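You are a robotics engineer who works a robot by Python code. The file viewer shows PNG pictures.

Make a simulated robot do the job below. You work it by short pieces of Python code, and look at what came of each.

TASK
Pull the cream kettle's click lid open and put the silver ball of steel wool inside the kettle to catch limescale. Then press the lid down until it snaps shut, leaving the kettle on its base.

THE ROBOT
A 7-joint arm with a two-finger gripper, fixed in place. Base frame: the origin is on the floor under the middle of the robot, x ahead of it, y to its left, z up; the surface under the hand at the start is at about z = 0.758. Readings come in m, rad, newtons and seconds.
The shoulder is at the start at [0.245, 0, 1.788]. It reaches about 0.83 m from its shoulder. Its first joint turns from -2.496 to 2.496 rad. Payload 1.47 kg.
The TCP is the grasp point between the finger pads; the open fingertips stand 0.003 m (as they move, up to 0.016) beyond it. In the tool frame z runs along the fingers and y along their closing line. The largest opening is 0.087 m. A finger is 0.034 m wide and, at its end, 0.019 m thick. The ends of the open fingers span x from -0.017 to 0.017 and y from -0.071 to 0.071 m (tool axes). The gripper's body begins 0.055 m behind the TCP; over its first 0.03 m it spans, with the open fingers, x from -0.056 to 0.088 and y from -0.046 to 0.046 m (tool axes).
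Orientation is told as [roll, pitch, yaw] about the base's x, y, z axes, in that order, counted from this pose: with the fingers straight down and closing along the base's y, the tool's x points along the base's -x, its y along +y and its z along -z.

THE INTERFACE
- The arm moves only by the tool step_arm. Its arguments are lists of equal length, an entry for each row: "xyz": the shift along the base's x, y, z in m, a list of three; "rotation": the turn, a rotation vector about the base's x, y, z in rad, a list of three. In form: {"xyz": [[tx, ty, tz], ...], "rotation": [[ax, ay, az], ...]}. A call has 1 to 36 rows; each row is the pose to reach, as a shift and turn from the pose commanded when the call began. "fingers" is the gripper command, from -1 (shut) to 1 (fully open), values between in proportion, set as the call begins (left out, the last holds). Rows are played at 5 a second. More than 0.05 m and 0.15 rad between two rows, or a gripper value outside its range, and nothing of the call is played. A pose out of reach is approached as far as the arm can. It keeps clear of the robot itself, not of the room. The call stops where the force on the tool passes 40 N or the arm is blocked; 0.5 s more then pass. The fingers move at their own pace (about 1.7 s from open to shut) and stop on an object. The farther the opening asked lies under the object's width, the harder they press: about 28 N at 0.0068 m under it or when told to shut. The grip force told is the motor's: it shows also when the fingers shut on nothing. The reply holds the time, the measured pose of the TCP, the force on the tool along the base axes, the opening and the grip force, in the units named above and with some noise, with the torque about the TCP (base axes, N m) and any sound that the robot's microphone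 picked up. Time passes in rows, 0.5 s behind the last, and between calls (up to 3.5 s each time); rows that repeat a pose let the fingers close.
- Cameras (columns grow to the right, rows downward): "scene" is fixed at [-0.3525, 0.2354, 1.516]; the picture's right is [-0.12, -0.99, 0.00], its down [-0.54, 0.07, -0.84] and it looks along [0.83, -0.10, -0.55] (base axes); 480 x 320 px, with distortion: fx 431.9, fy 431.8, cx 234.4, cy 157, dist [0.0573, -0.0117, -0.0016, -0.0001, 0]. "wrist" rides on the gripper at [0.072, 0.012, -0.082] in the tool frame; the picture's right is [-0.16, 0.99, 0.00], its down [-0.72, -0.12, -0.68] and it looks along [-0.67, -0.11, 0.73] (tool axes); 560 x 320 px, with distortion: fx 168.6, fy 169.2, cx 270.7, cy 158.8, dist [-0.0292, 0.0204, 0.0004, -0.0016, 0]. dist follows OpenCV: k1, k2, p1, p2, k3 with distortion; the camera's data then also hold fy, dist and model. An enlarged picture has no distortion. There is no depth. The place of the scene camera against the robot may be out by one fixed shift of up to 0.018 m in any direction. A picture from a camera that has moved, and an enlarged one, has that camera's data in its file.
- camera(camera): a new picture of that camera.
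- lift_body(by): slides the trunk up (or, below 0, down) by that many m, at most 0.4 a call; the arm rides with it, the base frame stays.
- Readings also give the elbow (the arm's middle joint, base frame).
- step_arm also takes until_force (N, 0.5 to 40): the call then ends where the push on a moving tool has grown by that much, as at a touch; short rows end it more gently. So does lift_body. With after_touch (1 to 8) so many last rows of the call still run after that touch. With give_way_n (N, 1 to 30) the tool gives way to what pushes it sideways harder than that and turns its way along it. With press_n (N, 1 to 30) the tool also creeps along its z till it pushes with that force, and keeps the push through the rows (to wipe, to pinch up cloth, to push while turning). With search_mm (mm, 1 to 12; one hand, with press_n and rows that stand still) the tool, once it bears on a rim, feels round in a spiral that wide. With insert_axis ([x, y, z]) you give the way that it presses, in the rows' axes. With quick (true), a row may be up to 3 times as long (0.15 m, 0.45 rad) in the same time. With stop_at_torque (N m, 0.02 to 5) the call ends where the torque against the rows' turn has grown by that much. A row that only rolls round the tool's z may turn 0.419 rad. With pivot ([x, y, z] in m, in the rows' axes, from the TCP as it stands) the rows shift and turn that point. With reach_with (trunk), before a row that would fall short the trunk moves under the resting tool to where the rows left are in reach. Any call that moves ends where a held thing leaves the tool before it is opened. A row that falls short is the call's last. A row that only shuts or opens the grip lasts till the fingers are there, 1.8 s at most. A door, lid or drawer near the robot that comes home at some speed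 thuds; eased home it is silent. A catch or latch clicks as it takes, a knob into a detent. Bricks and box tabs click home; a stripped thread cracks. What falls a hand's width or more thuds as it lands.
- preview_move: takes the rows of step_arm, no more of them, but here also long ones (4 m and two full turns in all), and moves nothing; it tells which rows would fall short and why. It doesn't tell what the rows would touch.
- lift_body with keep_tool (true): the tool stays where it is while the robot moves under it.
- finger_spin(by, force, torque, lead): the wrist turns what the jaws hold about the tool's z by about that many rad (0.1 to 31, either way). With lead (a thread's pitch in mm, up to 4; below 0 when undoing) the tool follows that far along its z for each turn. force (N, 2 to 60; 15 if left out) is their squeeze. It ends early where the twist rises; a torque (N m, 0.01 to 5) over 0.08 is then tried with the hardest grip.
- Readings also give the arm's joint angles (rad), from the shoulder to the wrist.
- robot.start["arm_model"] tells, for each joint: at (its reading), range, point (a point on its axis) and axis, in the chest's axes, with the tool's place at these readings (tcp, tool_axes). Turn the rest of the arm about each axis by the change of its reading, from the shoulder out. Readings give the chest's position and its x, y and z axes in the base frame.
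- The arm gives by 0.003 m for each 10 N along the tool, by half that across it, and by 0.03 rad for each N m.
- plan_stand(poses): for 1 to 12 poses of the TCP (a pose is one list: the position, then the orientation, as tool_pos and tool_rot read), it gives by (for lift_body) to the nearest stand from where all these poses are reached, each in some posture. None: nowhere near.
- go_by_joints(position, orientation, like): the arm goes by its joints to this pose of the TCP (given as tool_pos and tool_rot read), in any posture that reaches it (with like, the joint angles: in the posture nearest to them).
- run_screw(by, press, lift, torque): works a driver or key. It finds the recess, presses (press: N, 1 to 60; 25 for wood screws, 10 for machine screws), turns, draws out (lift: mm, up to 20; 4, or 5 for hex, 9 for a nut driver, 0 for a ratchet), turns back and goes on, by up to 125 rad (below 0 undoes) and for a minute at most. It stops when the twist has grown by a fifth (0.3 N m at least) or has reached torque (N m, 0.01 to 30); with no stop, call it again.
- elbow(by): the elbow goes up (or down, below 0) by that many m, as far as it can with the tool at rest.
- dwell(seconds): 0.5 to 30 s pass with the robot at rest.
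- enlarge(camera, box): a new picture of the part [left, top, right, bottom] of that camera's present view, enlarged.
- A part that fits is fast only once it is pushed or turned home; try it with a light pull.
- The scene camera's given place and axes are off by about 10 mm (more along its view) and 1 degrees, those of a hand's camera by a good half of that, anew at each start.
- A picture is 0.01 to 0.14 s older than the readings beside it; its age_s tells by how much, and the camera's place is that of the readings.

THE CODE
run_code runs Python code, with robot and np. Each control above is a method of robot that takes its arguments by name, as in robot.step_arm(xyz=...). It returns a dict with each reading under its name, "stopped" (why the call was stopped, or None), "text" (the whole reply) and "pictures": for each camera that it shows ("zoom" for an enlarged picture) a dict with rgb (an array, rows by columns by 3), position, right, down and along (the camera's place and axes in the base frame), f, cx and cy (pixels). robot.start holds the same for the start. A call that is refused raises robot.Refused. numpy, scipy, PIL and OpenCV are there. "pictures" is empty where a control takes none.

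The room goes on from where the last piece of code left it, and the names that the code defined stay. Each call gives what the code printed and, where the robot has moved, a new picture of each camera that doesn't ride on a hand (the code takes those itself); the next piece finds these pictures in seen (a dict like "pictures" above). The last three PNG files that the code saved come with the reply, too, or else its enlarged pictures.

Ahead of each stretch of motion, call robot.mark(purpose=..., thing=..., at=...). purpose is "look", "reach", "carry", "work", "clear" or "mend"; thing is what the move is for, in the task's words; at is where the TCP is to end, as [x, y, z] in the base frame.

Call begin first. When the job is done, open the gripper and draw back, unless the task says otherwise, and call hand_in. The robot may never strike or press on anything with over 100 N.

Request:
begin()

```text
The code runs in /workdir/runs/start0.
t: 0.0
tool_pos: [0.3204, 0.1581, 1.2397]
tool_rot: [0.0, 0.0, 0.0]
ft_force: [-1.2, 0.3, 0.0]
ft_torque: [-0.01, 0.03, 0.05]
gripper_width: 0.0871
finger_force: 0.0
joint angles: [-1.286, -0.101, -0.466, 0.641, -0.937, -0.63, 0.503]
elbow: [0.1788, 0.0793, 1.4419]
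trunk travel left (down, up): [-1.078, 0.162]
chest position: [0.0006, -0.0001, 1.7026]
chest axes: [[1.0, 0.0004, 0.0], [-0.0004, 1.0, 0.0], [0.0, 0.0, 1.0]]
at 0 s; pictures: scene
```

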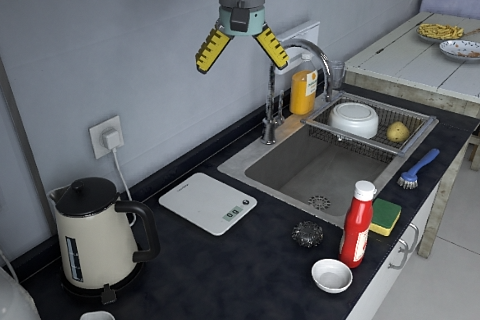

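```python
from PIL import Image
print(robot.start.keys())
print(robot.start['arm_model'])
p=robot.start['pictures']
for k,v in p.items(): print(k,{a:b for a,b in v.items() if a!='rgb'})
def save(pic,name,s=1):
    im=Image.fromarray(np.asarray(pic['rgb']).astype(np.uint8))
    if s!=1: im=im.resize((int(im.width*s),int(im.height*s)),Image.LANCZOS)
    im.save(name)
w0=robot.camera(camera='wrist')['pictures']['wrist']
print({a:b for a,b in w0.items() if a!='rgb'})
save(w0,'w0.png',2)
z0=robot.enlarge(camera='scene',box=[20,160,180,320])['pictures']['zoom']
print({a:b for a,b in z0.items() if a!='rgb'}, z0['rgb'].shape)
save(z0,'z0.png')
s0=robot.camera(camera='scene')['pictures']['scene']
save(s0,'s0.png',2)
```

```text
dict_keys(['stopped', 'text', 't', 'tool_pos', 'tool_rot', 'ft_force', 'ft_torque', 'gripper_width', 'finger_force', 'joint angles', 'elbow', 'trunk travel left (down, up)', 'chest position', 'chest axes', 'pictures', 'arm_model'])
{'at': [-1.28543, -0.10053, -0.46513, 0.63966, -0.93759, -0.62989, 0.503], 'range': [[-2.46091, 2.46091], [-0.41888, 0.64577], [-0.62832, 0.62832], [-0.29671, 0.64577], [-2.86234, 2.86234], [-0.68068, 0.68068], [-3.00197, 3.00197]], 'point': [[0.245, 0.0, 0.085], [0.241, -0.0135, -0.0928], [0.2134, -0.0329, -0.1777], [0.1776, 0.079, -0.2593], [0.2167, 0.1005, -0.2446], [0.3202, 0.1575, -0.2819], [0.3202, 0.1575, -0.3419]], 'axis': [[0.0, 0.0, -1.0], [2.8787, -0.8444, 0.0], [-0.5375, -1.8327, 0.5936], [2.0259, -1.5862, -3.0626], [0.832, 0.4578, 0.3132], [1.4464, -2.6283, -0.0004], [-0.0003, 0.0, -1.0]], 'slides': [False, False, False, False, False, False, False], 'tcp': [0.3201, 0.1575, -0.4643], 'tool_axes': [[-1.0, -0.0002, 0.0003], [-0.0002, 1.0, 0.0], [-0.0003, 0.0, -1.0]]}
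scene {'position': array([-0.3525,  0.2354,  1.516 ]), 'right': array([-0.1195, -0.9928,  0.    ]), 'down': array([-0.5425,  0.0653, -0.8375]), 'along': array([ 0.8315, -0.1001, -0.5464]), 'f': 431.9, 'cx': 234.4, 'cy': 157.0, 'fy': 431.8, 'dist': array([ 0.0573, -0.0117, -0.0016, -0.0001,  0.    ]), 'model': 'radial', 'age_s': 0.075}
wrist {'position': array([0.2484, 0.1692, 1.319 ]), 'right': array([ 1.571e-01,  9.875e-01, -7.000e-04]), 'down': array([ 0.7248, -0.1149,  0.6793]), 'along': array([ 0.6708, -0.1073, -0.7338]), 'f': 168.6, 'cx': 270.7, 'cy': 158.8, 'fy': 169.2, 'dist': array([-0.0292,  0.0204,  0.0004, -0.0016,  0.    ]), 'model': 'radial', 'age_s': 0.036}
{'position': array([0.2484, 0.1692, 1.319 ]), 'right': array([ 1.571e-01,  9.875e-01, -7.000e-04]), 'down': array([ 0.7248, -0.1149,  0.6793]), 'along': array([ 0.6708, -0.1073, -0.7338]), 'f': 168.6, 'cx': 270.7, 'cy': 158.8, 'fy': 169.2, 'dist': array([-0.0292,  0.0204,  0.0004, -0.0016,  0.    ]), 'model': 'radial', 'age_s': 0.036}
{'position': array([-0.3525,  0.2354,  1.516 ]), 'right': array([-0.1195, -0.9928,  0.    ]), 'down': array([-0.5425,  0.0653, -0.8375]), 'along': array([ 0.8315, -0.1001, -0.5464]), 'f': 869.8, 'cx': 493.7, 'cy': -6.2, 'age_s': 0.075} (320, 480, 3)
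at 0 s; pictures: w0.png, z0.png, s0.png
```

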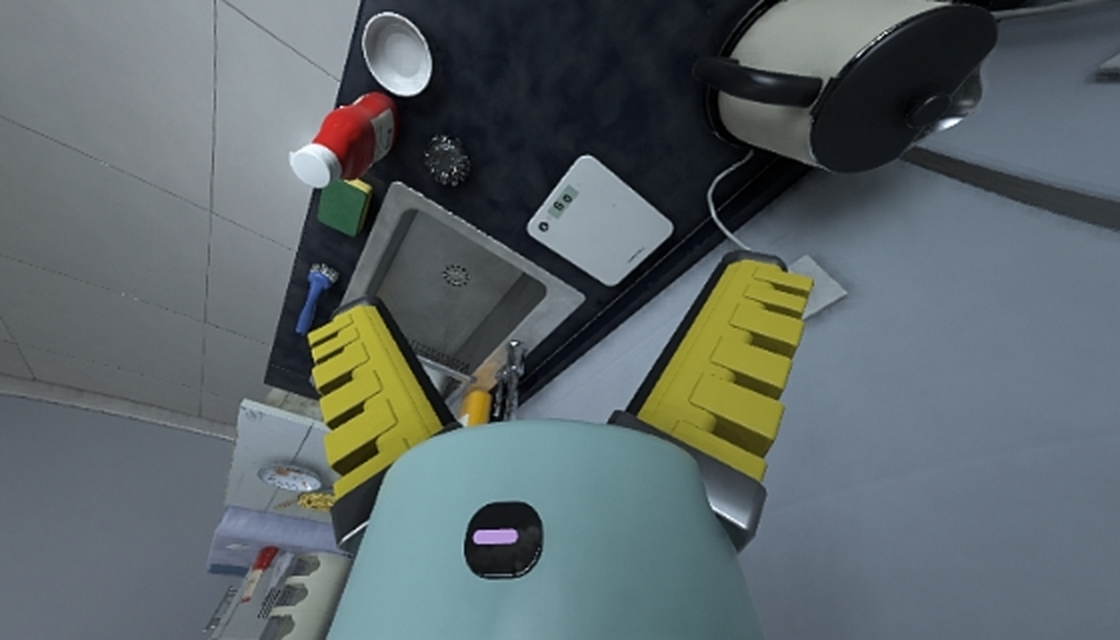

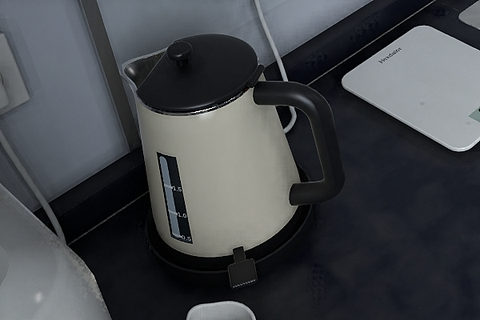

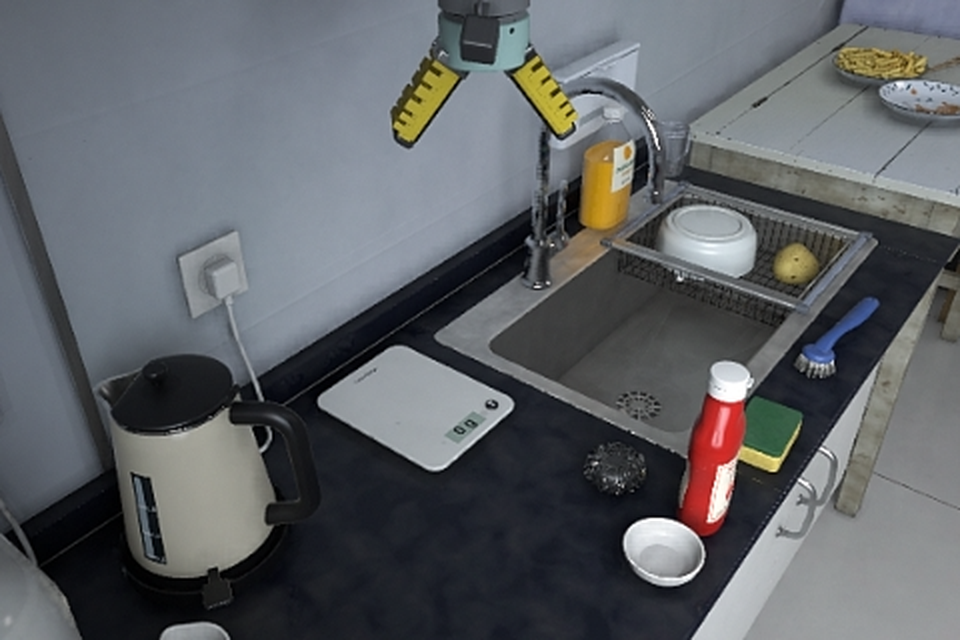

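```python
def info(p): return {a:b for a,b in p.items() if a!='rgb'}
z1=robot.enlarge(camera='scene',box=[42,165,142,232])['pictures']['zoom']; save(z1,'z1.png',2); print(info(z1))
z2=robot.enlarge(camera='wrist',box=[335,0,510,100])['pictures']['zoom']; save(z2,'z2.png',2); print(info(z2))
z3=robot.enlarge(camera='scene',box=[270,205,350,259])['pictures']['zoom']; save(z3,'z3.png',2); print(info(z3))
```

```text
{'position': array([-0.3525,  0.2354,  1.516 ]), 'right': array([-0.1195, -0.9928,  0.    ]), 'down': array([-0.5425,  0.0653, -0.8375]), 'along': array([ 0.8315, -0.1001, -0.5464]), 'f': 2069.4, 'cx': 916.5, 'cy': -38.5, 'age_s': 0.075}
{'position': array([0.2484, 0.1692, 1.319 ]), 'right': array([ 1.571e-01,  9.875e-01, -7.000e-04]), 'down': array([ 0.7248, -0.1149,  0.6793]), 'along': array([ 0.6708, -0.1073, -0.7338]), 'f': 523.9, 'cx': -185.9, 'cy': 496.9, 'age_s': 0.036}
{'position': array([-0.3525,  0.2354,  1.516 ]), 'right': array([-0.1195, -0.9928,  0.    ]), 'down': array([-0.5425,  0.0653, -0.8375]), 'along': array([ 0.8315, -0.1001, -0.5464]), 'f': 2565.6, 'cx': -207.3, 'cy': -284.7, 'age_s': 0.075}
at 0 s; pictures: z1.png, z2.png, z3.png
```

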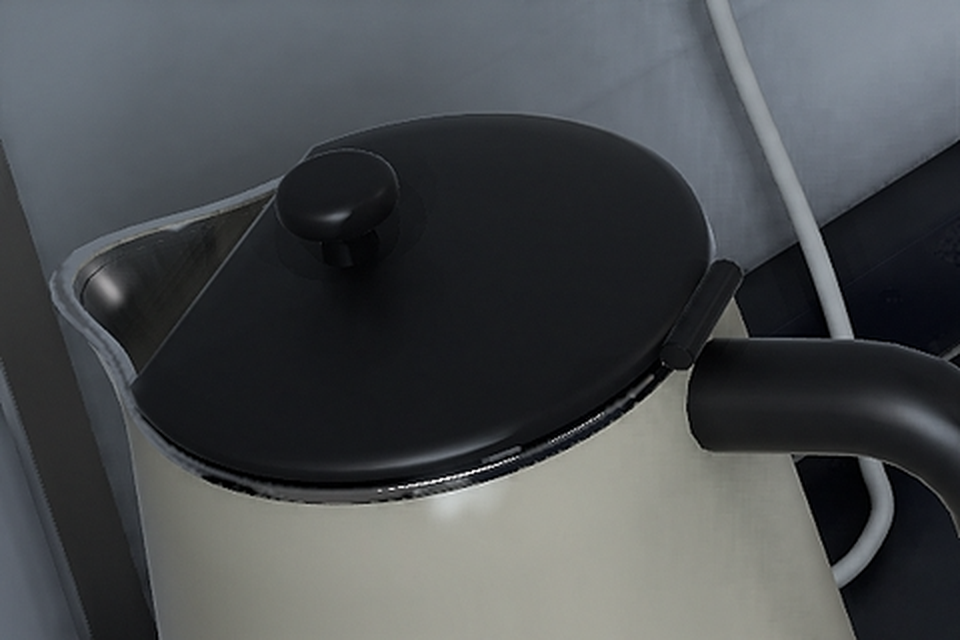

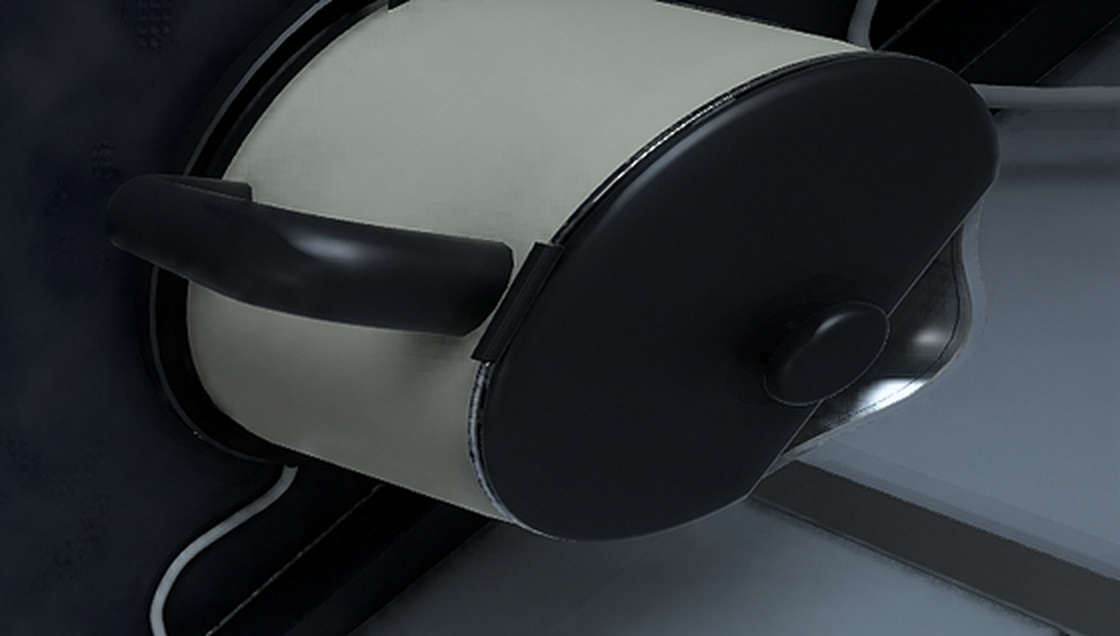

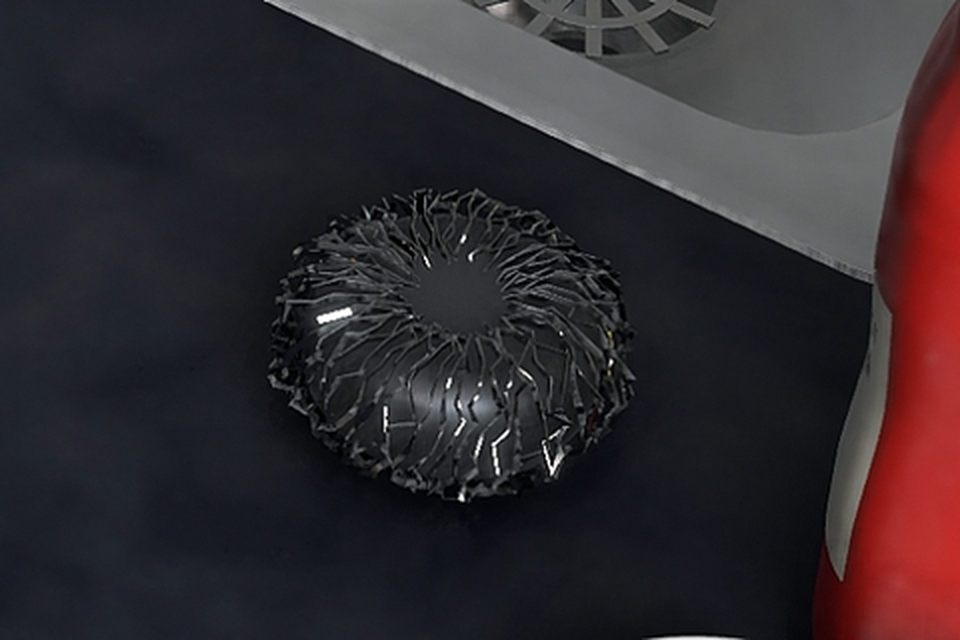

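```python
import cv2
from scipy.spatial.transform import Rotation as Rot
np.set_printoptions(precision=4,suppress=True)
def ray(p,u,v):
    if 'dist' in p:
        K=np.array([[p['f'],0,p['cx']],[0,p.get('fy',p['f']),p['cy']],[0,0,1]])
        x,y=cv2.undistortPoints(np.array([[[u,v]]],float),K,np.array(p['dist']))[0,0]
    else: x,y=(u-p['cx'])/p['f'],(v-p['cy'])/p['f']
    d=np.array(p['along'])+x*np.array(p['right'])+y*np.array(p['down'])
    return np.array(p['position']),d/np.linalg.norm(d)
def proj(p,P):
    P=np.atleast_2d(P)-np.array(p['position'])
    c=np.stack([P@p['right'],P@p['down'],P@p['along']],1)
    if 'dist' in p:
        K=np.array([[p['f'],0,p['cx']],[0,p.get('fy',p['f']),p['cy']],[0,0,1]])
        return cv2.projectPoints(c,np.zeros(3),np.zeros(3),K,np.array(p['dist']))[0][:,0]
    return np.stack([c[:,0]/c[:,2]*p['f']+p['cx'],c[:,1]/c[:,2]*p['f']+p['cy']],1)
def tri(*rs):
    A=np.zeros((3,3));b=np.zeros(3)
    for o,d in rs:
        M=np.eye(3)-np.outer(d,d);A+=M;b+=M@o
    P=np.linalg.solve(A,b)
    return P,[round(float(np.linalg.norm(np.cross(P-o,d))),4) for o,d in rs]
def onz(p,u,v,z):
    o,d=ray(p,u,v);return o+d*(z-o[2])/d[2]
print('knob',tri(ray(z1,338/2,185/2),ray(z2,835/2,352/2)))
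print('hingeA',tri(ray(z1,677/2,357/2),ray(z2,547/2,245/2)))
print('hingeB',tri(ray(z1,728/2,268/2),ray(z2,485/2,360/2)))
print('cornerA',tri(ray(z1,133/2,388/2),ray(z2,995/2,180/2)))
print('cornerB',tri(ray(z1,312/2,150/2),ray(z2,750/2,495/2)))
print('wool',tri(ray(z3,453/2,345/2),ray(w0,447/2,160/2)))
print('wool z',onz(z3,453/2,345/2,.778),onz(w0,447/2,160/2,.778))
print('ketchup cap',tri(ray(s0,730/2,373/2),ray(w0,312/2,166/2)))
print('scale btn',tri(ray(s0,491/2,405/2),ray(w0,544/2,227/2)))
print('drain',tri(ray(s0,638/2,405/2),ray(w0,456/2,275/2)))
print('bowl',tri(ray(s0,664/2,548/2),ray(w0,397/2,54/2)))
for u,v in [(100,490),(300,365),(520,235)]: print('wall',onz(s0,u/2,v/2,.79))
```

```text
knob (array([0.3552, 0.458 , 1.0136]), [0.0025, 0.0025])
hingeA (array([0.3256, 0.3928, 0.9873]), [0.0043, 0.0043])
hingeB (array([0.3497, 0.3847, 0.9908]), [0.0044, 0.0044])
cornerA (array([0.3291, 0.4991, 0.9866]), [0.0034, 0.0034])
cornerB (array([0.3989, 0.4753, 0.9925]), [0.003, 0.003])
wool (array([ 0.3939, -0.016 ,  0.7858]), [0.0166, 0.0166])
wool z [ 0.4056 -0.0365  0.778 ] [ 0.3959 -0.0011  0.778 ]
ketchup cap (array([ 0.3329, -0.1063,  0.9594]), [0.0185, 0.0185])
scale btn (array([0.5139, 0.1165, 0.8051]), [0.0143, 0.0143])
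drain (array([ 0.7277, -0.1568,  0.5969]), [0.0218, 0.0218])
bowl (array([ 0.2613, -0.0329,  0.7917]), [0.0171, 0.0171])
wall [0.4313 0.5724 0.79  ]
wall [0.6501 0.354  0.79  ]
wall [ 0.9979 -0.0193  0.79  ]
at 0 s; pictures: none, as the robot has not moved
```

```python
g1=robot.enlarge(camera='scene',box=[180,0,300,80])['pictures']['zoom']; save(g1,'g1.png',2); print(info(g1))
g2=robot.enlarge(camera='wrist',box=[130,100,430,290])['pictures']['zoom']; save(g2,'g2.png',2); print(info(g2))
g3=robot.enlarge(camera='wrist',box=[130,0,350,150])['pictures']['zoom']; save(g3,'g3.png',2); print(info(g3))
```

```text
{'position': array([-0.3525,  0.2354,  1.516 ]), 'right': array([-0.1195, -0.9928,  0.    ]), 'down': array([-0.5425,  0.0653, -0.8375]), 'along': array([ 0.8315, -0.1001, -0.5464]), 'f': 1733.5, 'cx': 217.4, 'cy': 626.1, 'age_s': 0.075}
{'position': array([0.2484, 0.1692, 1.319 ]), 'right': array([ 0.1571,  0.9875, -0.0007]), 'down': array([ 0.7248, -0.1149,  0.6793]), 'along': array([ 0.6708, -0.1073, -0.7338]), 'f': 280.4, 'cx': 263.3, 'cy': 98.5, 'age_s': 0.036}
{'position': array([0.2484, 0.1692, 1.319 ]), 'right': array([ 0.1571,  0.9875, -0.0007]), 'down': array([ 0.7248, -0.1149,  0.6793]), 'along': array([ 0.6708, -0.1073, -0.7338]), 'f': 355.1, 'cx': 344.4, 'cy': 336.5, 'age_s': 0.036}
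at 0 s; pictures: g1.png, g2.png, g3.png
```

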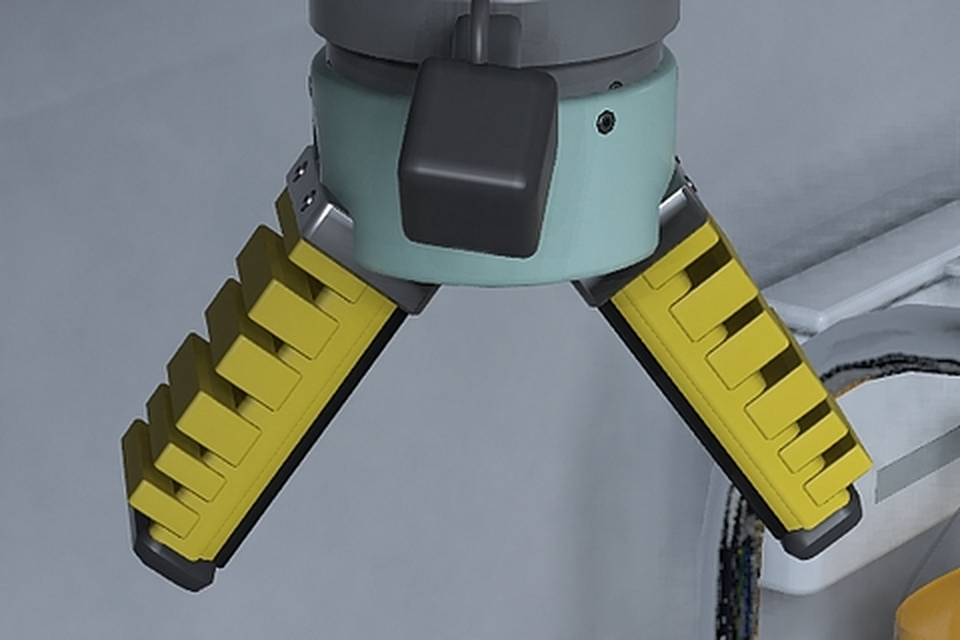

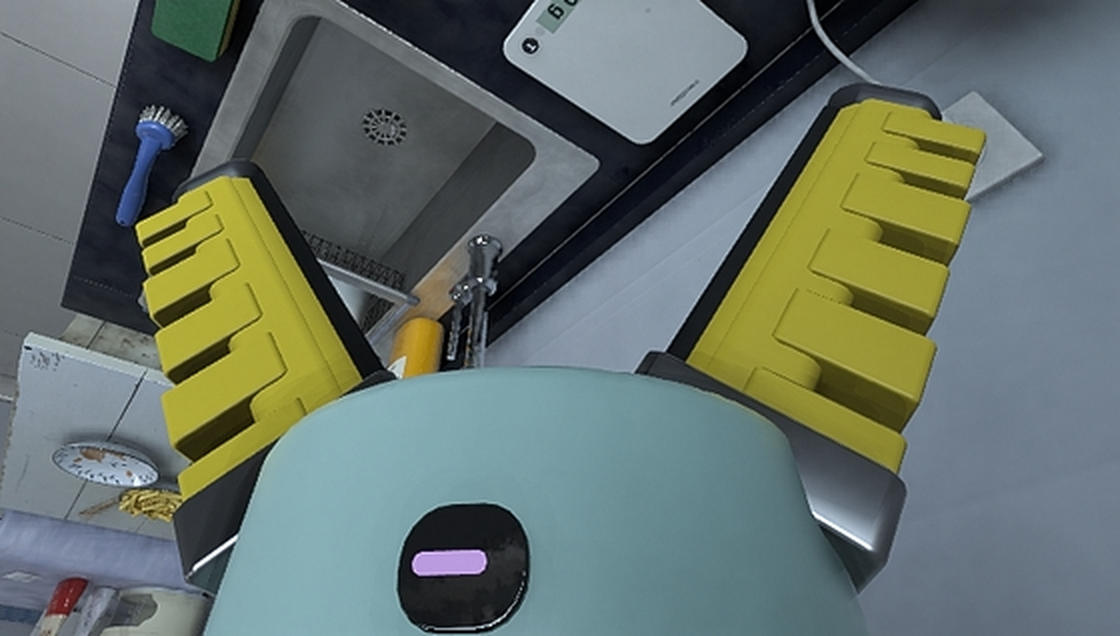

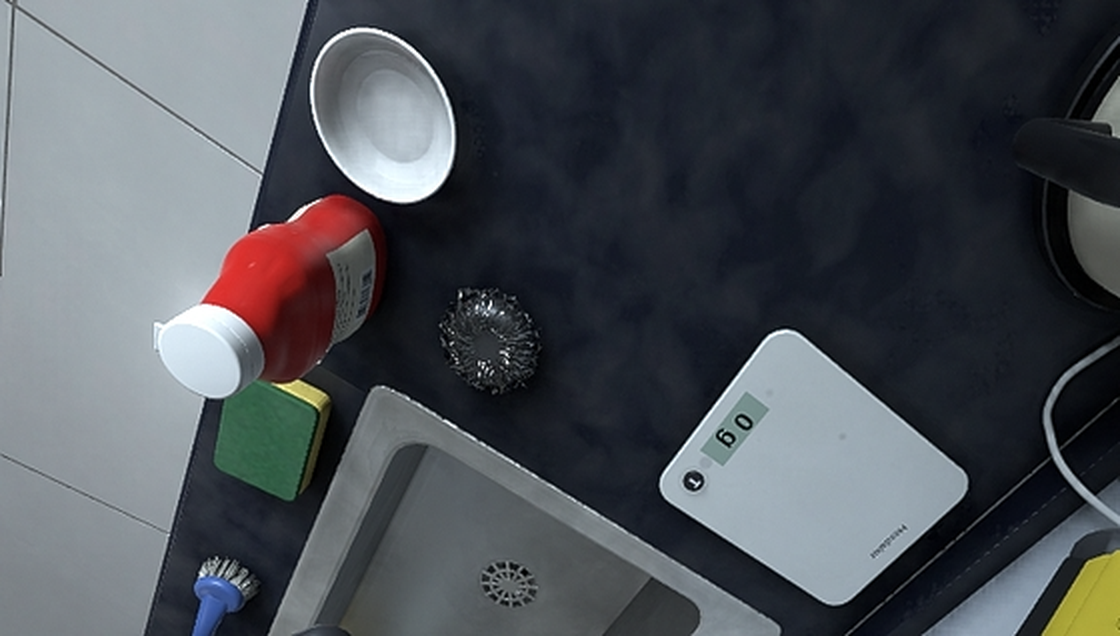

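```python
g4=robot.enlarge(camera='scene',box=[150,150,300,250])['pictures']['zoom']; save(g4,'g4.png',2); print(info(g4))
g5=robot.enlarge(camera='scene',box=[270,160,450,300])['pictures']['zoom']; save(g5,'g5.png',2); print(info(g5))
g6=robot.enlarge(camera='scene',box=[30,100,210,320])['pictures']['zoom']; save(g6,'g6.png',2); print(info(g6))
```

```text
{'position': array([-0.3525,  0.2354,  1.516 ]), 'right': array([-0.1195, -0.9928,  0.    ]), 'down': array([-0.5425,  0.0653, -0.8375]), 'along': array([ 0.8315, -0.1001, -0.5464]), 'f': 1383.6, 'cx': 269.7, 'cy': 22.5, 'age_s': 0.075}
{'position': array([-0.3525,  0.2354,  1.516 ]), 'right': array([-0.1195, -0.9928,  0.    ]), 'down': array([-0.5425,  0.0653, -0.8375]), 'along': array([ 0.8315, -0.1001, -0.5464]), 'f': 991.7, 'cx': -45.1, 'cy': -7.1, 'age_s': 0.075}
{'position': array([-0.3525,  0.2354,  1.516 ]), 'right': array([-0.1195, -0.9928,  0.    ]), 'down': array([-0.5425,  0.0653, -0.8375]), 'along': array([ 0.8315, -0.1001, -0.5464]), 'f': 631.4, 'cx': 358.4, 'cy': 83.1, 'age_s': 0.075}
at 0 s; pictures: g4.png, g5.png, g6.png
```

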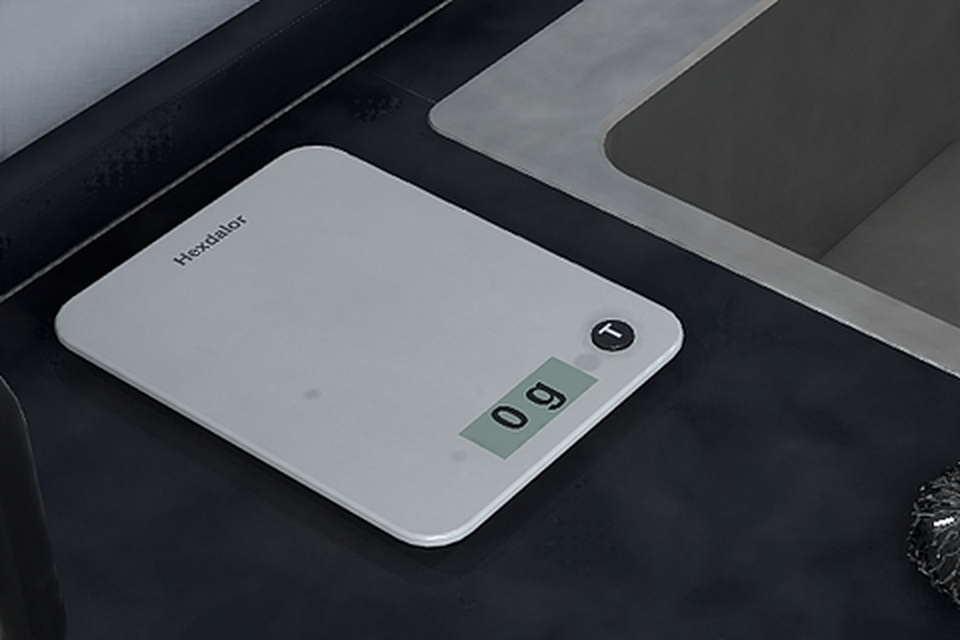

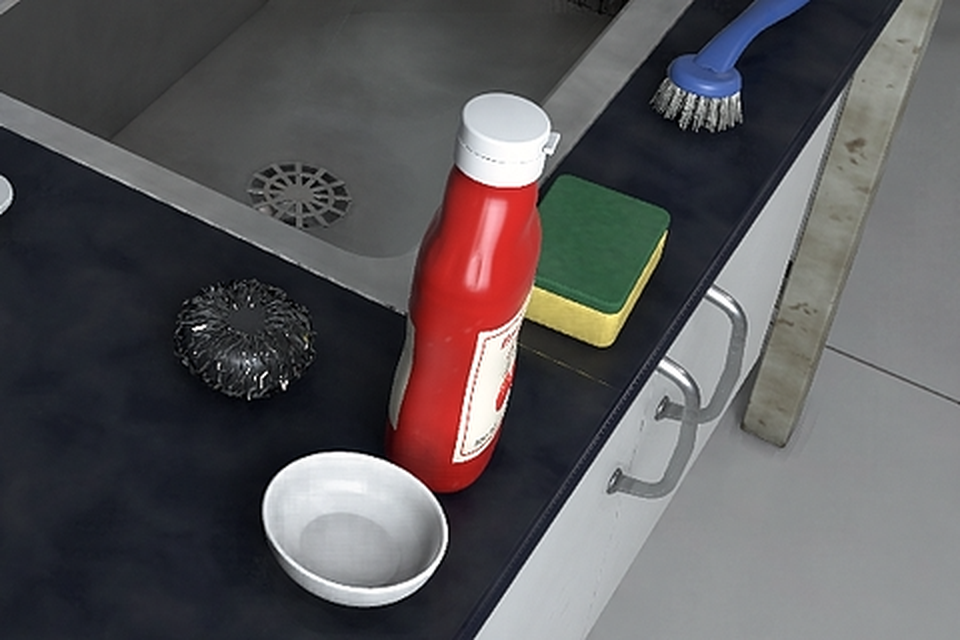

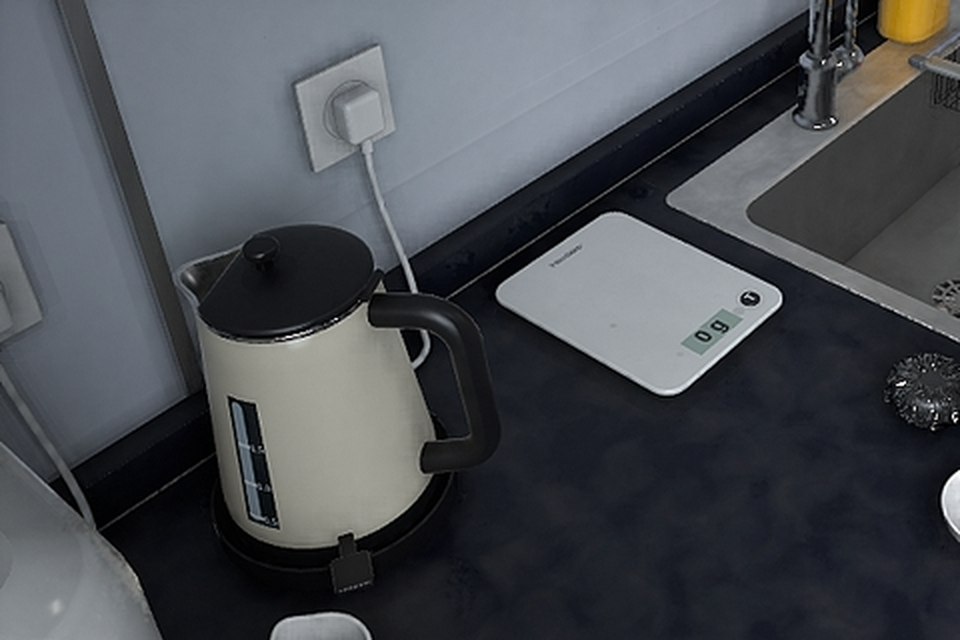

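```python
from scipy.optimize import least_squares
R0=np.diag([-1.,1,-1])
def Rtool(rpy): return Rot.from_euler('xyz',rpy).as_matrix()@R0
CAM_T=np.array([0.072,0.012,-0.082])
def camR(p): return np.stack([p['right'],p['down'],p['along']],1)
Rwc=Rtool([0,0,0]).T@camR(w0)
def is_scene(p): return np.linalg.norm(np.array(p['position'])-[-0.3525,0.2354,1.516])<0.05
def corr(p,x):
    q={k:v for k,v in p.items()}
    c=x[:6] if is_scene(p) else x[6:12]
    R=camR(p); q['position']=np.array(p['position'])+R@c[:3]
    R=R@Rot.from_rotvec(c[3:]).as_matrix()
    q['right'],q['down'],q['along']=R.T
    return q
obs={
'T':[(g4,612,334),(g3,693,481)],'dot':[(g4,312,394),(g3,842,437)],'dot2':[(g4,458,456),(g3,770,393)],
'd1':[(g4,552,356),(g3,720,466)],'d2':[(g4,599,378),(g3,700,448)],'d3':[(g4,459,435),(g3,769,410)],'d4':[(g4,504,460),(g3,750,392)],
'H':[(g4,180,260),(g3,903,528)],'r':[(g4,243,218),(g3,873,556)],
'drain':[(g5,299,195),(g3,509,583)],'cap':[(g5,505,118),(g3,200,355)],'sinkc':[(g4,430,119),(g2,599,161)],
'sock1':[(g6,379,43),(g2,1043,156)],'sock2':[(g6,396,130),(g2,975,91)],
'knob':[(z1,338,185),(z2,835,352)],'hA':[(z1,677,357),(z2,547,245)],'hB':[(z1,728,268),(z2,485,360)],
'cA':[(z1,133,388),(z2,995,180)],'cB':[(z1,312,150),(z2,750,495)],
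'wooltop':[(z3,457,293),(g3,487,347)],
'fL':[(g1,203,560),(g2,840,110)],'fR':[(g1,790,531),(g2,249,178)],
}
tcp0=np.array(robot.start['tool_pos'])
def BA(obs,extra=None,x0=None):
    names=list(obs)
    P0=np.array([tri(*[ray(p,u/2,v/2) for p,u,v in obs[n]])[0] for n in names])
    def f(x):
        P=dict(zip(names,x[12:].reshape(-1,3))); r=[]
        cache={}
        for n in names:
            for p,u,v in obs[n]:
                if id(p) not in cache: cache[id(p)]=corr(p,x)
                r+=list((proj(cache[id(p)],P[n])[0]-[u/2,v/2])/(1.0 if n not in('knob','hA','hB','cA','cB','fL','fR','wooltop') else 2.5))
        r+=list(x[:3]/[.009,.009,.014])+list(x[3:6]/.012)+list(x[6:9]/.004)+list(x[9:12]/.008)
        r.append((P['sinkc'][2]-.760)/.003)
        zs=np.array([P[n][2] for n in ['dot','dot2','d1','d2','d3','d4','H','r']]); r+=list((zs-zs.mean())/.0005)
        r.append((P['hA'][2]-P['hB'][2])/.001); r.append((P['cA'][2]-P['cB'][2])/.001)
        a,b=P['fL']-tcp0,P['fR']-tcp0
        r+=[(a[1]+b[1])/.002,(a[0]-b[0])/.001,(a[2]-b[2])/.001,(a[0]+.013)/.004,(a[2]-0.002)/.004]
        if extra: r+=extra(P)
        return np.array(r)
    s=least_squares(f,np.r_[np.zeros(12),P0.ravel()],loss='soft_l1',f_scale=2)
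    return s.x[:12],dict(zip(names,s.x[12:].reshape(-1,3))),s
X,P,s=BA(obs)
print(X,s.cost)
for n in P: print(n,P[n],[ (proj(corr(p,X),P[n])[0]-[u/2,v/2]).round(1) for p,u,v in obs[n]])
print(P['fL']-tcp0,P['fR']-tcp0)
```

```text
[-0.0061  0.0035  0.0056 -0.0127 -0.0152  0.0089 -0.0006  0.0006 -0.007
  0.0032 -0.005  -0.0077] 41.57157414453054
T [0.5272 0.1239 0.7731] [array([ 0.2, -0. ]), array([ 0.5, -0. ])]
dot [0.5076 0.2488 0.7715] [array([ 0.3, -0.1]), array([ 0.5, -0.1])]
dot2 [0.4633 0.1936 0.7716] [array([ 0.1, -0.1]), array([ 0.2, -0.1])]
d1 [0.5182 0.1496 0.7716] [array([0.6, 0. ]), array([1.4, 0. ])]
d2 [0.5013 0.1329 0.7717] [array([-0. ,  0.6]), array([0., 1.])]
d3 [0.4758 0.192  0.7715] [array([ 0.2, -0.4]), array([ 0.3, -0.6])]
d4 [0.4591 0.1763 0.7715] [array([-0.5, -0.4]), array([-1.1, -0.6])]
H [0.6019 0.3015 0.7716] [array([0.3, 0.3]), array([0.6, 0.5])]
r [0.6279 0.2742 0.7716] [array([-0.2,  0.5]), array([-0.3,  0.7])]
drain [ 0.7433 -0.1556  0.5619] [array([-0.1,  0.1]), array([-0.2,  0.1])]
cap [ 0.328  -0.0962  0.9571] [array([-0.6,  0.4]), array([-0.6,  0.4])]
sinkc [0.7081 0.1857 0.7604] [array([0. , 0.1]), array([0. , 0.3])]
sock1 [0.4573 0.3967 1.0985] [array([-1.6, -4. ]), array([-1. , -1.4])]
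sock2 [0.4596 0.3995 1.0328] [array([-4.3, -8.1]), array([-2.1, -2. ])]
knob [0.3577 0.4784 0.9966] [array([0.9, 0.9]), array([1.2, 1.1])]
hA [0.3263 0.4106 0.9698] [array([1.5, 0.1]), array([2.1, 0.6])]
hB [0.3535 0.4037 0.9701] [array([0.3, 1.3]), array([0.5, 1.1])]
cA [0.3285 0.5188 0.9717] [array([ 0.8, -0.1]), array([1.1, 0.3])]
cB [0.4051 0.4982 0.972 ] [array([-0.2,  1. ]), array([-0.3,  0.7])]
wooltop [ 0.3942 -0.0087  0.7828] [array([ 0., -0.]), array([ 0., -0.])]
fL [0.3107 0.2174 1.2368] [array([2.3, 1.4]), array([2. , 0.3])]
fR [0.3106 0.0987 1.2364] [array([-1.4, -0. ]), array([-1.3,  0.9])]
[-0.0097  0.0593 -0.0029] [-0.0098 -0.0594 -0.0033]
at 0 s; pictures: none, as the robot has not moved
```

```python
obs.pop('sock1');obs.pop('sock2')
X,P,s=BA(obs)
print(X,s.cost)
for n in P: print(n,P[n],[ (proj(corr(p,X),P[n])[0]-[u/2,v/2]).round(1) for p,u,v in obs[n]])
z1c=corr(z1,X);z2c=corr(z2,X)
def fitc(pts):
    pts=np.array(pts)[:,:2];A=np.c_[2*pts,np.ones(len(pts))];s=np.linalg.lstsq(A,(pts**2).sum(1),rcond=None)[0]
    return s[:2],np.sqrt(s[2]+s[0]**2+s[1]**2)
zl=P['cA'][2]
print('lid',fitc([onz(z1c,u/2,v/2,zl) for u,v in [(133,400),(200,457),(340,482),(500,452),(620,388),(709,250),(660,158),(500,114),(400,122),(315,148)]]))
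print('lid',fitc([onz(z2c,u/2,v/2,zl) for u,v in [(995,180),(990,110),(890,55),(750,90),(620,185),(485,400),(500,500),(590,541),(745,497)]]))
print('knob',fitc([onz(z1c,u/2,v/2,P['knob'][2]-.003) for u,v in [(276,200),(300,160),(345,149),(399,185)]]))
print('handle',tri(ray(z1c,900/2,400/2),ray(z2c,320/2,260/2)))
g6c=corr(g6,X)
print('wall foot',onz(g6c,100/2,530/2,.758),onz(g6c,450/2,297/2,.758),onz(g6c,790/2,68/2,.758))
print('wall top',onz(g6c,75/2,465/2,.80),onz(g6c,420/2,250/2,.80),onz(g6c,790/2,20/2,.80))
```

```text
[-0.0059  0.0015  0.0117 -0.0137 -0.0153  0.0092 -0.0007  0.0005 -0.0078
 -0.0001 -0.0048 -0.0073] 9.917050622562174
T [0.5289 0.1237 0.7737] [array([ 0.2, -0. ]), array([ 0.4, -0. ])]
dot [0.5089 0.2482 0.7727] [array([ 0.1, -0.1]), array([ 0.2, -0.1])]
dot2 [0.4646 0.1932 0.7727] [array([ 0., -0.]), array([ 0., -0.])]
d1 [0.5194 0.1494 0.7727] [array([ 0.6, -0. ]), array([ 1.3, -0.1])]
d2 [0.5025 0.1328 0.7728] [array([-0. ,  0.6]), array([-0. ,  0.9])]
d3 [0.4772 0.1917 0.7727] [array([ 0.1, -0.4]), array([ 0.1, -0.5])]
d4 [0.4605 0.176  0.7727] [array([-0.6, -0.4]), array([-1.3, -0.5])]
H [0.6028 0.3007 0.7728] [array([0. , 0.1]), array([0.1, 0.2])]
r [0.6288 0.2735 0.7728] [array([-0.3,  0.3]), array([-0.7,  0.4])]
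drain [ 0.7474 -0.1561  0.5602] [array([ 0.1, -0. ]), array([ 0.2, -0.1])]
cap [ 0.328  -0.0945  0.9595] [array([-0.2,  0.1]), array([-0.2,  0.1])]
sinkc [0.7105 0.1852 0.7601] [array([-0.1,  0. ]), array([-0.2,  0. ])]
knob [0.3569 0.4757 0.9994] [array([0.1, 0.1]), array([0.1, 0.1])]
hA [0.3261 0.4086 0.9725] [array([ 0.7, -0.4]), array([ 1., -0.])]
hB [0.3531 0.4017 0.9728] [array([-0.4,  0.7]), array([-0.5,  0.4])]
cA [0.3281 0.5158 0.9748] [array([ 0. , -0.9]), array([ 0. , -0.6])]
cB [0.404  0.4954 0.975 ] [array([-0.9,  0.1]), array([-1.4, -0.4])]
wooltop [ 0.395  -0.0079  0.7849] [array([ 0.1, -0. ]), array([ 0.4, -0.1])]
fL [0.3104 0.2172 1.2373] [array([1.2, 0.8]), array([ 1.1, -0.2])]
fR [0.3102 0.0989 1.2369] [array([-0.8, -0.7]), array([-0.7,  0.3])]
lid (array([0.3532, 0.4644]), np.float64(0.05965850773297306))
lid (array([0.3545, 0.4633]), np.float64(0.058982842100932076))
knob (array([0.3616, 0.4772]), np.float64(0.012562856032187063))
handle (array([0.3258, 0.3628, 0.9533]), [0.0048, 0.0048])
wall foot [0.3431 0.6427 0.758 ] [0.5855 0.397  0.758 ] [0.9667 0.0163 0.758 ]
wall top [0.3712 0.6571 0.8   ] [0.6056 0.4201 0.8   ] [1.0098 0.01   0.8   ]
at 0 s; pictures: none, as the robot has not moved
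```

```python
ang=np.radians(14.5); U=np.array([np.sin(ang),np.cos(ang),0]); A=np.array([np.cos(ang),-np.sin(ang),0]); Z=np.array([0,0,1.])
H=np.array([0.3396,0.405,0.9726]); K=np.array([0.3575,0.476,0.998])
def rpy(R): return Rot.from_matrix(R@R0.T).as_euler('xyz')
def Rk(t):  # t: degrees of turn about hinge axis A (positive opens the lid)
    return Rot.from_rotvec(A*np.radians(t)).as_matrix()@np.stack([U,A,-Z],1)
print(np.linalg.det(Rk(0)),rpy(Rk(0)),Rk(90))
def arc(t): return H+Rot.from_rotvec(A*np.radians(t)).apply(K-H)
def pose(p,R): return list(map(float,np.r_[p,rpy(R)]))
for tilt in (0,-15):
    ps=[pose(arc(t),Rk(t+tilt)) for t in (0,30,60,90,110)]
    print(tilt,robot.plan_stand(poses=ps)['text'])
    print(tilt,robot.plan_stand(poses=ps+[pose([.395,-.008,.772],Rk(0)),pose([.354,.464,.96],Rk(0))])['text'])
print(robot.plan_stand(poses=[pose([.395,-.008,.772],Rk(0))])['text'])
print(robot.plan_stand(poses=[pose(K+[0,0,.25],Rk(-10))])['text'])
```

```text
1.0 [ 0.      0.     -1.8239] [[ 0.      0.9681  0.2504]
 [ 0.     -0.2504  0.9681]
 [ 1.     -0.     -0.    ]]
code8:10: UserWarning: Gimbal lock detected. Setting third angle to zero since it is not possible to uniquely determine all angles.
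  ps=[pose(arc(t),Rk(t+tilt)) for t in (0,30,60,90,110)]
0 by: -0.4
0 by: -0.4
-15 by: None
-15 by: None
by: -0.4
by: None
at 0 s; pictures: scene
```

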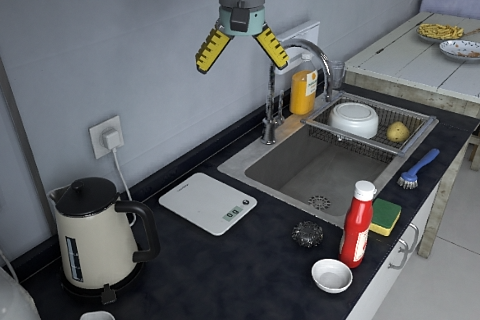

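```python
am=robot.start['arm_model']; q_at=np.array(am['at']); rng=np.array(am['range']); PT=np.array(am['point']); AX=np.array(am['axis'])
T_tcp=np.array(am['tcp']); T_R=np.array(am['tool_axes']).T
chest0=np.array(robot.start['chest position'])
def fk(q,cz,full=False):
    R=np.eye(3);t=np.zeros(3);pts=[]
    for i in range(7):
        pts.append(R@PT[i]+t)
        Ri=cv2.Rodrigues(AX[i]*(q[i]-q_at[i]))[0]
        t=R@(PT[i]-Ri@PT[i])+t; R=R@Ri
    c=np.array([chest0[0],chest0[1],cz])
    if full: return np.array(pts)+c
    return R@T_tcp+t+c,R@T_R
def ik(p,R,cz,q0,w=0.002):
    def f(q):
        pp,RR=fk(q,cz)
        return np.r_[(pp-p),0.2*cv2.Rodrigues(RR@R.T)[0].ravel(),w*(q-q0)*np.linalg.norm(AX,axis=1)]
    s=least_squares(f,np.clip(q0,rng[:,0]+1e-4,rng[:,1]-1e-4),bounds=(rng[:,0],rng[:,1]))
    return s.x,np.linalg.norm(s.fun[:6])
print(np.linalg.norm(AX,axis=1)); print(np.degrees(rng*np.linalg.norm(AX,axis=1)[:,None]))
print(np.linalg.norm(np.diff(PT,axis=0),axis=1))
for dz in (-.2,-.25,-.3,-.35,-.4,-.45,-.5,-.55):
    cz=chest0[2]+dz; out=[]
    for tilt in (10,5,0,-10):
        best=min([ik(K,Rk(tilt),cz,np.r_[q1,0.3,0,.2,q5,q6,1.5],1e-4) for q1 in(-1.5,) for q5,q6 in((0,-.3),(0,.3))],key=lambda a:a[1])
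        out.append(round(best[1],4))
    print(dz,out,best[0])
```

```text
[1.     3.     2.     4.     0.9999 3.     1.    ]
[[-140.9998  140.9998]
 [ -71.9999  110.9992]
 [ -72.0007   72.0007]
 [ -68.0005  147.9987]
 [-163.9917  163.9917]
 [-117.0005  117.0005]
 [-172.0002  172.0002]]
[0.1784 0.0914 0.143  0.047  0.1239 0.06  ]
-0.2 [np.float64(0.1295), np.float64(0.1376), np.float64(0.1461), np.float64(0.1646)] [-1.0888  0.1564 -0.0869  0.0379  2.8623  0.1216  0.0782]
-0.25 [np.float64(0.109), np.float64(0.118), np.float64(0.1274), np.float64(0.1474)] [-1.0837  0.1878 -0.101   0.0373  2.8623  0.1599  0.0862]
-0.3 [np.float64(0.0931), np.float64(0.1029), np.float64(0.1131), np.float64(0.1343)] [-1.074   0.221  -0.1179  0.0368  2.8623  0.1996  0.0944]
-0.35 [np.float64(0.0821), np.float64(0.0926), np.float64(0.1034), np.float64(0.1255)] [-1.0595  0.255  -0.1376  0.0368  2.8623  0.2394  0.1032]
-0.4 [np.float64(0.0759), np.float64(0.0869), np.float64(0.0981), np.float64(0.121)] [-1.0405  0.2892 -0.16    0.0375  2.8623  0.2778  0.113 ]
-0.45 [np.float64(0.0745), np.float64(0.0859), np.float64(0.0974), np.float64(0.1206)] [-1.0182  0.3228 -0.1843  0.0393  2.8623  0.3137  0.1234]
-0.5 [np.float64(0.0776), np.float64(0.0893), np.float64(0.101), np.float64(0.1245)] [-0.9949  0.3552 -0.2087  0.0428  2.8623  0.3466  0.1335]
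-0.55 [np.float64(0.0852), np.float64(0.097), np.float64(0.1088), np.float64(0.132)] [-1.1588  0.4023 -0.0884  0.2679 -0.0635 -0.6733  3.002 ]
at 0 s; pictures: none, as the robot has not moved
```

```python
import warnings; warnings.filterwarnings('ignore')
for tilt in (-10,-5,0,5,10,20):
    print('tilt',tilt,[ (dz,robot.plan_stand(poses=[pose(K+[0,0,dz],Rk(tilt))])['text']) for dz in (0,.08)])
for du in (.01,.02,.03,.05): print('further',du,robot.plan_stand(poses=[pose(K+du*U,Rk(0))])['text'])
for t in (30,60,89,105): print('arc',t,robot.plan_stand(poses=[pose(arc(t),Rk(t))])['text'])
```

```text
tilt -10 [(0, 'by: None'), (0.08, 'by: None')]
tilt -5 [(0, 'by: None'), (0.08, 'by: None')]
tilt 0 [(0, 'by: -0.5'), (0.08, 'by: -0.4')]
tilt 5 [(0, 'by: -0.4'), (0.08, 'by: -0.4')]
tilt 10 [(0, 'by: -0.4'), (0.08, 'by: -0.3')]
tilt 20 [(0, 'by: -0.4'), (0.08, 'by: -0.3')]
further 0.01 by: -0.5
further 0.02 by: None
further 0.03 by: None
further 0.05 by: None
arc 30 by: -0.3
arc 60 by: -0.3
arc 89 by: -0.3
arc 105 by: -0.4
at 0 s; pictures: scene
```

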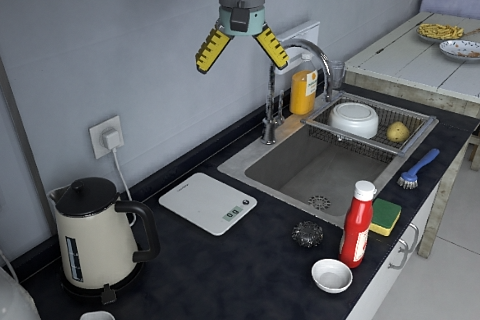

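```python
cur={'p':np.array([0.3204,0.1581,1.2397]),'R':Rtool([0,0,0])}
def rows_from(ws,p0=None,R0_=None):
    p0=cur['p'] if p0 is None else p0; R_=cur['R'] if R0_ is None else R0_
    return dict(xyz=[list(map(float,p-p0)) for p,R in ws],rotation=[list(map(float,Rot.from_matrix(R@R_.T).as_rotvec())) for p,R in ws])
def line(p0,Ra,p1,Rb,n,ease=True):
    rv=Rot.from_matrix(Rb@Ra.T).as_rotvec(); out=[]
    for i in range(1,n+1):
        s=i/n
        if ease: s=0.5*s+0.5*(3*s*s-2*s**3)
        out.append((p0+(p1-p0)*s,Rot.from_rotvec(rv*s).as_matrix()@Ra))
    return out
for tgt,tl in ((K+[0,0,.242],5),(K+[0,0,.30],5),(K+[0,0,.1],5)):
    ws=line(cur['p'],cur['R'],tgt,Rk(tl),20,False)
    print(robot.preview_move(**rows_from(ws))['text']);print()
for z in (1.24,1.2,1.16,1.12): print(z,robot.plan_stand(poses=[pose([K[0],K[1],z],Rk(5))])['text'])
```

```text
would fall short: row 20 (row 20: joint 7 at its end (1 is at the shoulder); short by 0.014 m and 0.087 rad; the last pose is in reach with the trunk moved by -0.05 m; with reach_with the robot looks for a place from which the rows are in reach)

would fall short: row 19, 20 (row 19: joint 7 at its end (1 is at the shoulder); short by 0.008 m and 0.052 rad; another posture of the arm reaches the last pose; with reach_with the robot looks for a place from which the rows are in reach)

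would fall short: row 15, 16, 17, 18, 19, 20 (row 15: the arm can't take that pose from this posture; short by 0.005 m and 0.017 rad; the last pose is in reach with the trunk moved by -0.2 m; with reach_with the robot looks for a place from which the rows are in reach)

1.24 by: -0.2
1.2 by: -0.2
1.16 by: -0.3
1.12 by: -0.3
at 0 s; pictures: scene
```

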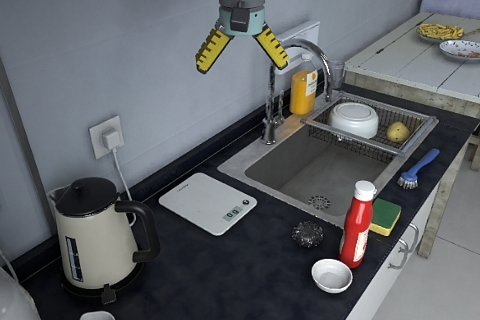

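```python
def Rk2(t): return Rot.from_rotvec(A*np.radians(t)).as_matrix()@np.stack([-A,U,-Z],1)
print(rpy(Rk2(0)))
for tl in (0,5):
  for dz in (.32,.36,.40,.44,.48):
    o=np.array([0,0,dz])
    ws=line(cur['p'],cur['R'],K+[0,0,.07]+o,Rk2(tl),12,False)+[(K+o,Rk2(tl))]+[(arc(t)+o,Rk2(t+tl)) for t in range(5,111,5)]
    print(tl,dz,robot.preview_move(**rows_from(ws))['text'][:330])
```

```text
[ 0.      0.     -0.2531]
0 0.32 every row is in reach
0 0.36 would fall short: row 9 (row 9: joint 3, 6 at its end (1 is at the shoulder); short by 0.021 m and 0.017 rad; another posture of the arm reaches the last pose; with reach_with the robot looks for a place from which the rows are in reach)
0 0.4 would fall short: row 7, 8, 9, 10, 11, 12, 13 (row 7: joint 3, 6 at its end (1 is at the shoulder); short by 0.019 m and 0.017 rad; another posture of the arm reaches the last pose; with reach_with the robot looks for a place from which the rows are in reach)
0 0.44 would fall short: row 6, 7, 8, 9, 10, 11, 12, 13, 14, 15, 25, 26, 27, 28, 29, 30, 31, 32, 33, 34, 35 (row 6: joint 3, 6 at its end (1 is at the shoulder); short by 0.017 m and 0.017 rad; another posture of the arm reaches the last pose; with reach_with the robot looks for a place from which the rows are in reach)
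0 0.48 would fall short: row 6, 7, 8, 9, 10, 11, 12, 13, 14, 15, 16, 17, 18, 25, 26, 27, 28, 29, 30, 31, 32, 33, 34, 35 (row 6: joint 3, 6 at its end (1 is at the shoulder); short by 0.039 m and 0.017 rad; another posture of the arm reaches the last pose; with reach_with the robot looks for a place from which the rows are in reach)
5 0.32 every row is in reach
5 0.36 every row is in reach
5 0.4 would fall short: row 8, 9, 10, 11, 12, 13 (row 8: joint 3, 6 at its end (1 is at the shoulder); short by 0.023 m and 0.017 rad; another posture of the arm reaches the last pose; with reach_with the robot looks for a place from which the rows are in reach)
5 0.44 would fall short: row 7, 8, 9, 10, 11, 12, 13, 14, 25, 26, 27, 28, 29, 30, 31 (row 7: joint 3, 6 at its end (1 is at the shoulder); short by 0.035 m and 0.017 rad; another posture of the arm reaches the last pose; with reach_with the robot looks for a place from which the rows are in reach)
5 0.48 would fall short: row 6, 7, 8, 9, 10, 11, 12, 13, 14, 15, 16, 24, 25, 26, 27, 28, 29, 30, 31, 32, 33, 34, 35 (row 6: joint 3, 6 at its end (1 is at the shoulder); short by 0.026 m and 0.017 rad; another posture of the arm reaches the last pose; with reach_with the robot looks for a place from which the rows are in reach)
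at 0 s; pictures: scene
```

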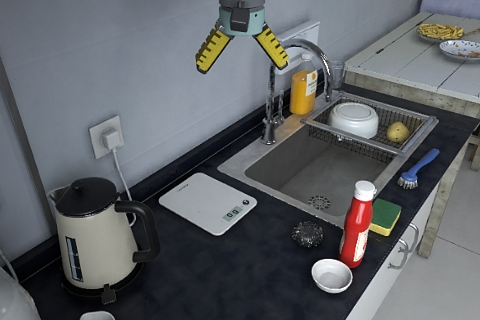

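```python
for tl in (0,3):
  for dz in (.2,.24,.27,.30,.34):
    o=np.array([0,0,dz])
    ws=line(cur['p'],cur['R'],K+[0,0,.07]+o,Rk2(tl),12,False)+[(K+o,Rk2(tl))]+[(arc(t)+o,Rk2(t+tl)) for t in range(5,111,5)]
    print(tl,dz,robot.preview_move(**rows_from(ws))['text'][:200])
for W in ([.346,.385,1.14],[.35,.41,1.15],[.352,.43,1.16]):
  W=np.array(W)
  for dz in (.3,.32):
    o=np.array([0,0,dz])
    ws=line(cur['p'],cur['R'],W,Rk2(5),8,False)+line(W,Rk2(5),W+o,Rk2(5),6,False)+line(W+o,Rk2(5),K+[0,0,.06]+o,Rk2(0),4,False)+[(K+o,Rk2(0))]+[(arc(t)+o,Rk2(t)) for t in range(10,111,10)]
    print(W,dz,robot.preview_move(**rows_from(ws))['text'][:200])
```

```text
0 0.2 would fall short: row 12, 13, 14, 15, 34, 35 (row 12: the arm can't take that pose from this posture; short by 0.018 m and 0.017 rad; the last pose is in reach with the trunk moved by -0.05 m; with re
0 0.24 would fall short: row 13, 14 (row 13: the arm can't take that pose from this posture; short by 0.07 m and 0.0 rad; another posture of the arm reaches the last pose; with reach_with the robot looks for
0 0.27 would fall short: row 13 (row 13: the arm can't take that pose from this posture; short by 0.045 m and 0.0 rad; another posture of the arm reaches the last pose; with reach_with the robot looks for a 
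0 0.3 would fall short: row 13 (row 13: the arm can't take that pose from this posture; short by 0.009 m and 0.0 rad; another posture of the arm reaches the last pose; with reach_with the robot looks for a 
0 0.34 every row is in reach
3 0.2 would fall short: row 12, 13, 14, 34, 35 (row 12: the arm can't take that pose from this posture; short by 0.007 m and 0.0 rad; the last pose is in reach with the trunk moved by -0.1 m; with reach_wit
3 0.24 would fall short: row 13 (row 13: the arm can't take that pose from this posture; short by 0.043 m and 0.0 rad; the last pose is in reach with the trunk moved by -0.05 m; with reach_with the robot loo
3 0.27 would fall short: row 13 (row 13: the arm can't take that pose from this posture; short by 0.009 m and 0.0 rad; another posture of the arm reaches the last pose; with reach_with the robot looks for a 
3 0.3 every row is in reach
3 0.34 every row is in reach
[0.346 0.385 1.14 ] 0.3 would fall short: row 14, 15, 19 (row 14: joint 3, 6 at its end (1 is at the shoulder); short by 0.052 m and 0.0 rad; another posture of the arm reaches the last pose; with reach_with the robot looks 
[0.346 0.385 1.14 ] 0.32 would fall short: row 13, 14, 15, 16 (row 13: joint 3, 6 at its end (1 is at the shoulder); short by 0.018 m and 0.0 rad; another posture of the arm reaches the last pose; with reach_with the robot lo
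[0.35 0.41 1.15] 0.3 would fall short: row 14, 15, 19, 22, 23, 24, 25, 26, 27, 28, 29, 30 (row 14: joint 3, 6 at its end (1 is at the shoulder); short by 0.051 m and 0.0 rad; another posture of the arm reaches the last po
[0.35 0.41 1.15] 0.32 would fall short: row 13, 14, 15 (row 13: joint 3, 6 at its end (1 is at the shoulder); short by 0.017 m and 0.0 rad; another posture of the arm reaches the last pose; with reach_with the robot looks 
[0.352 0.43  1.16 ] 0.3 would fall short: row 8, 14, 15, 19 (row 8: the arm can't take that pose from this posture; short by 0.014 m and 0.017 rad; another posture of the arm reaches the last pose; with reach_with the robot 
[0.352 0.43  1.16 ] 0.32 would fall short: row 8, 13, 14, 15 (row 8: the arm can't take that pose from this posture; short by 0.014 m and 0.017 rad; another posture of the arm reaches the last pose; with reach_with the robot
at 0 s; pictures: scene
```

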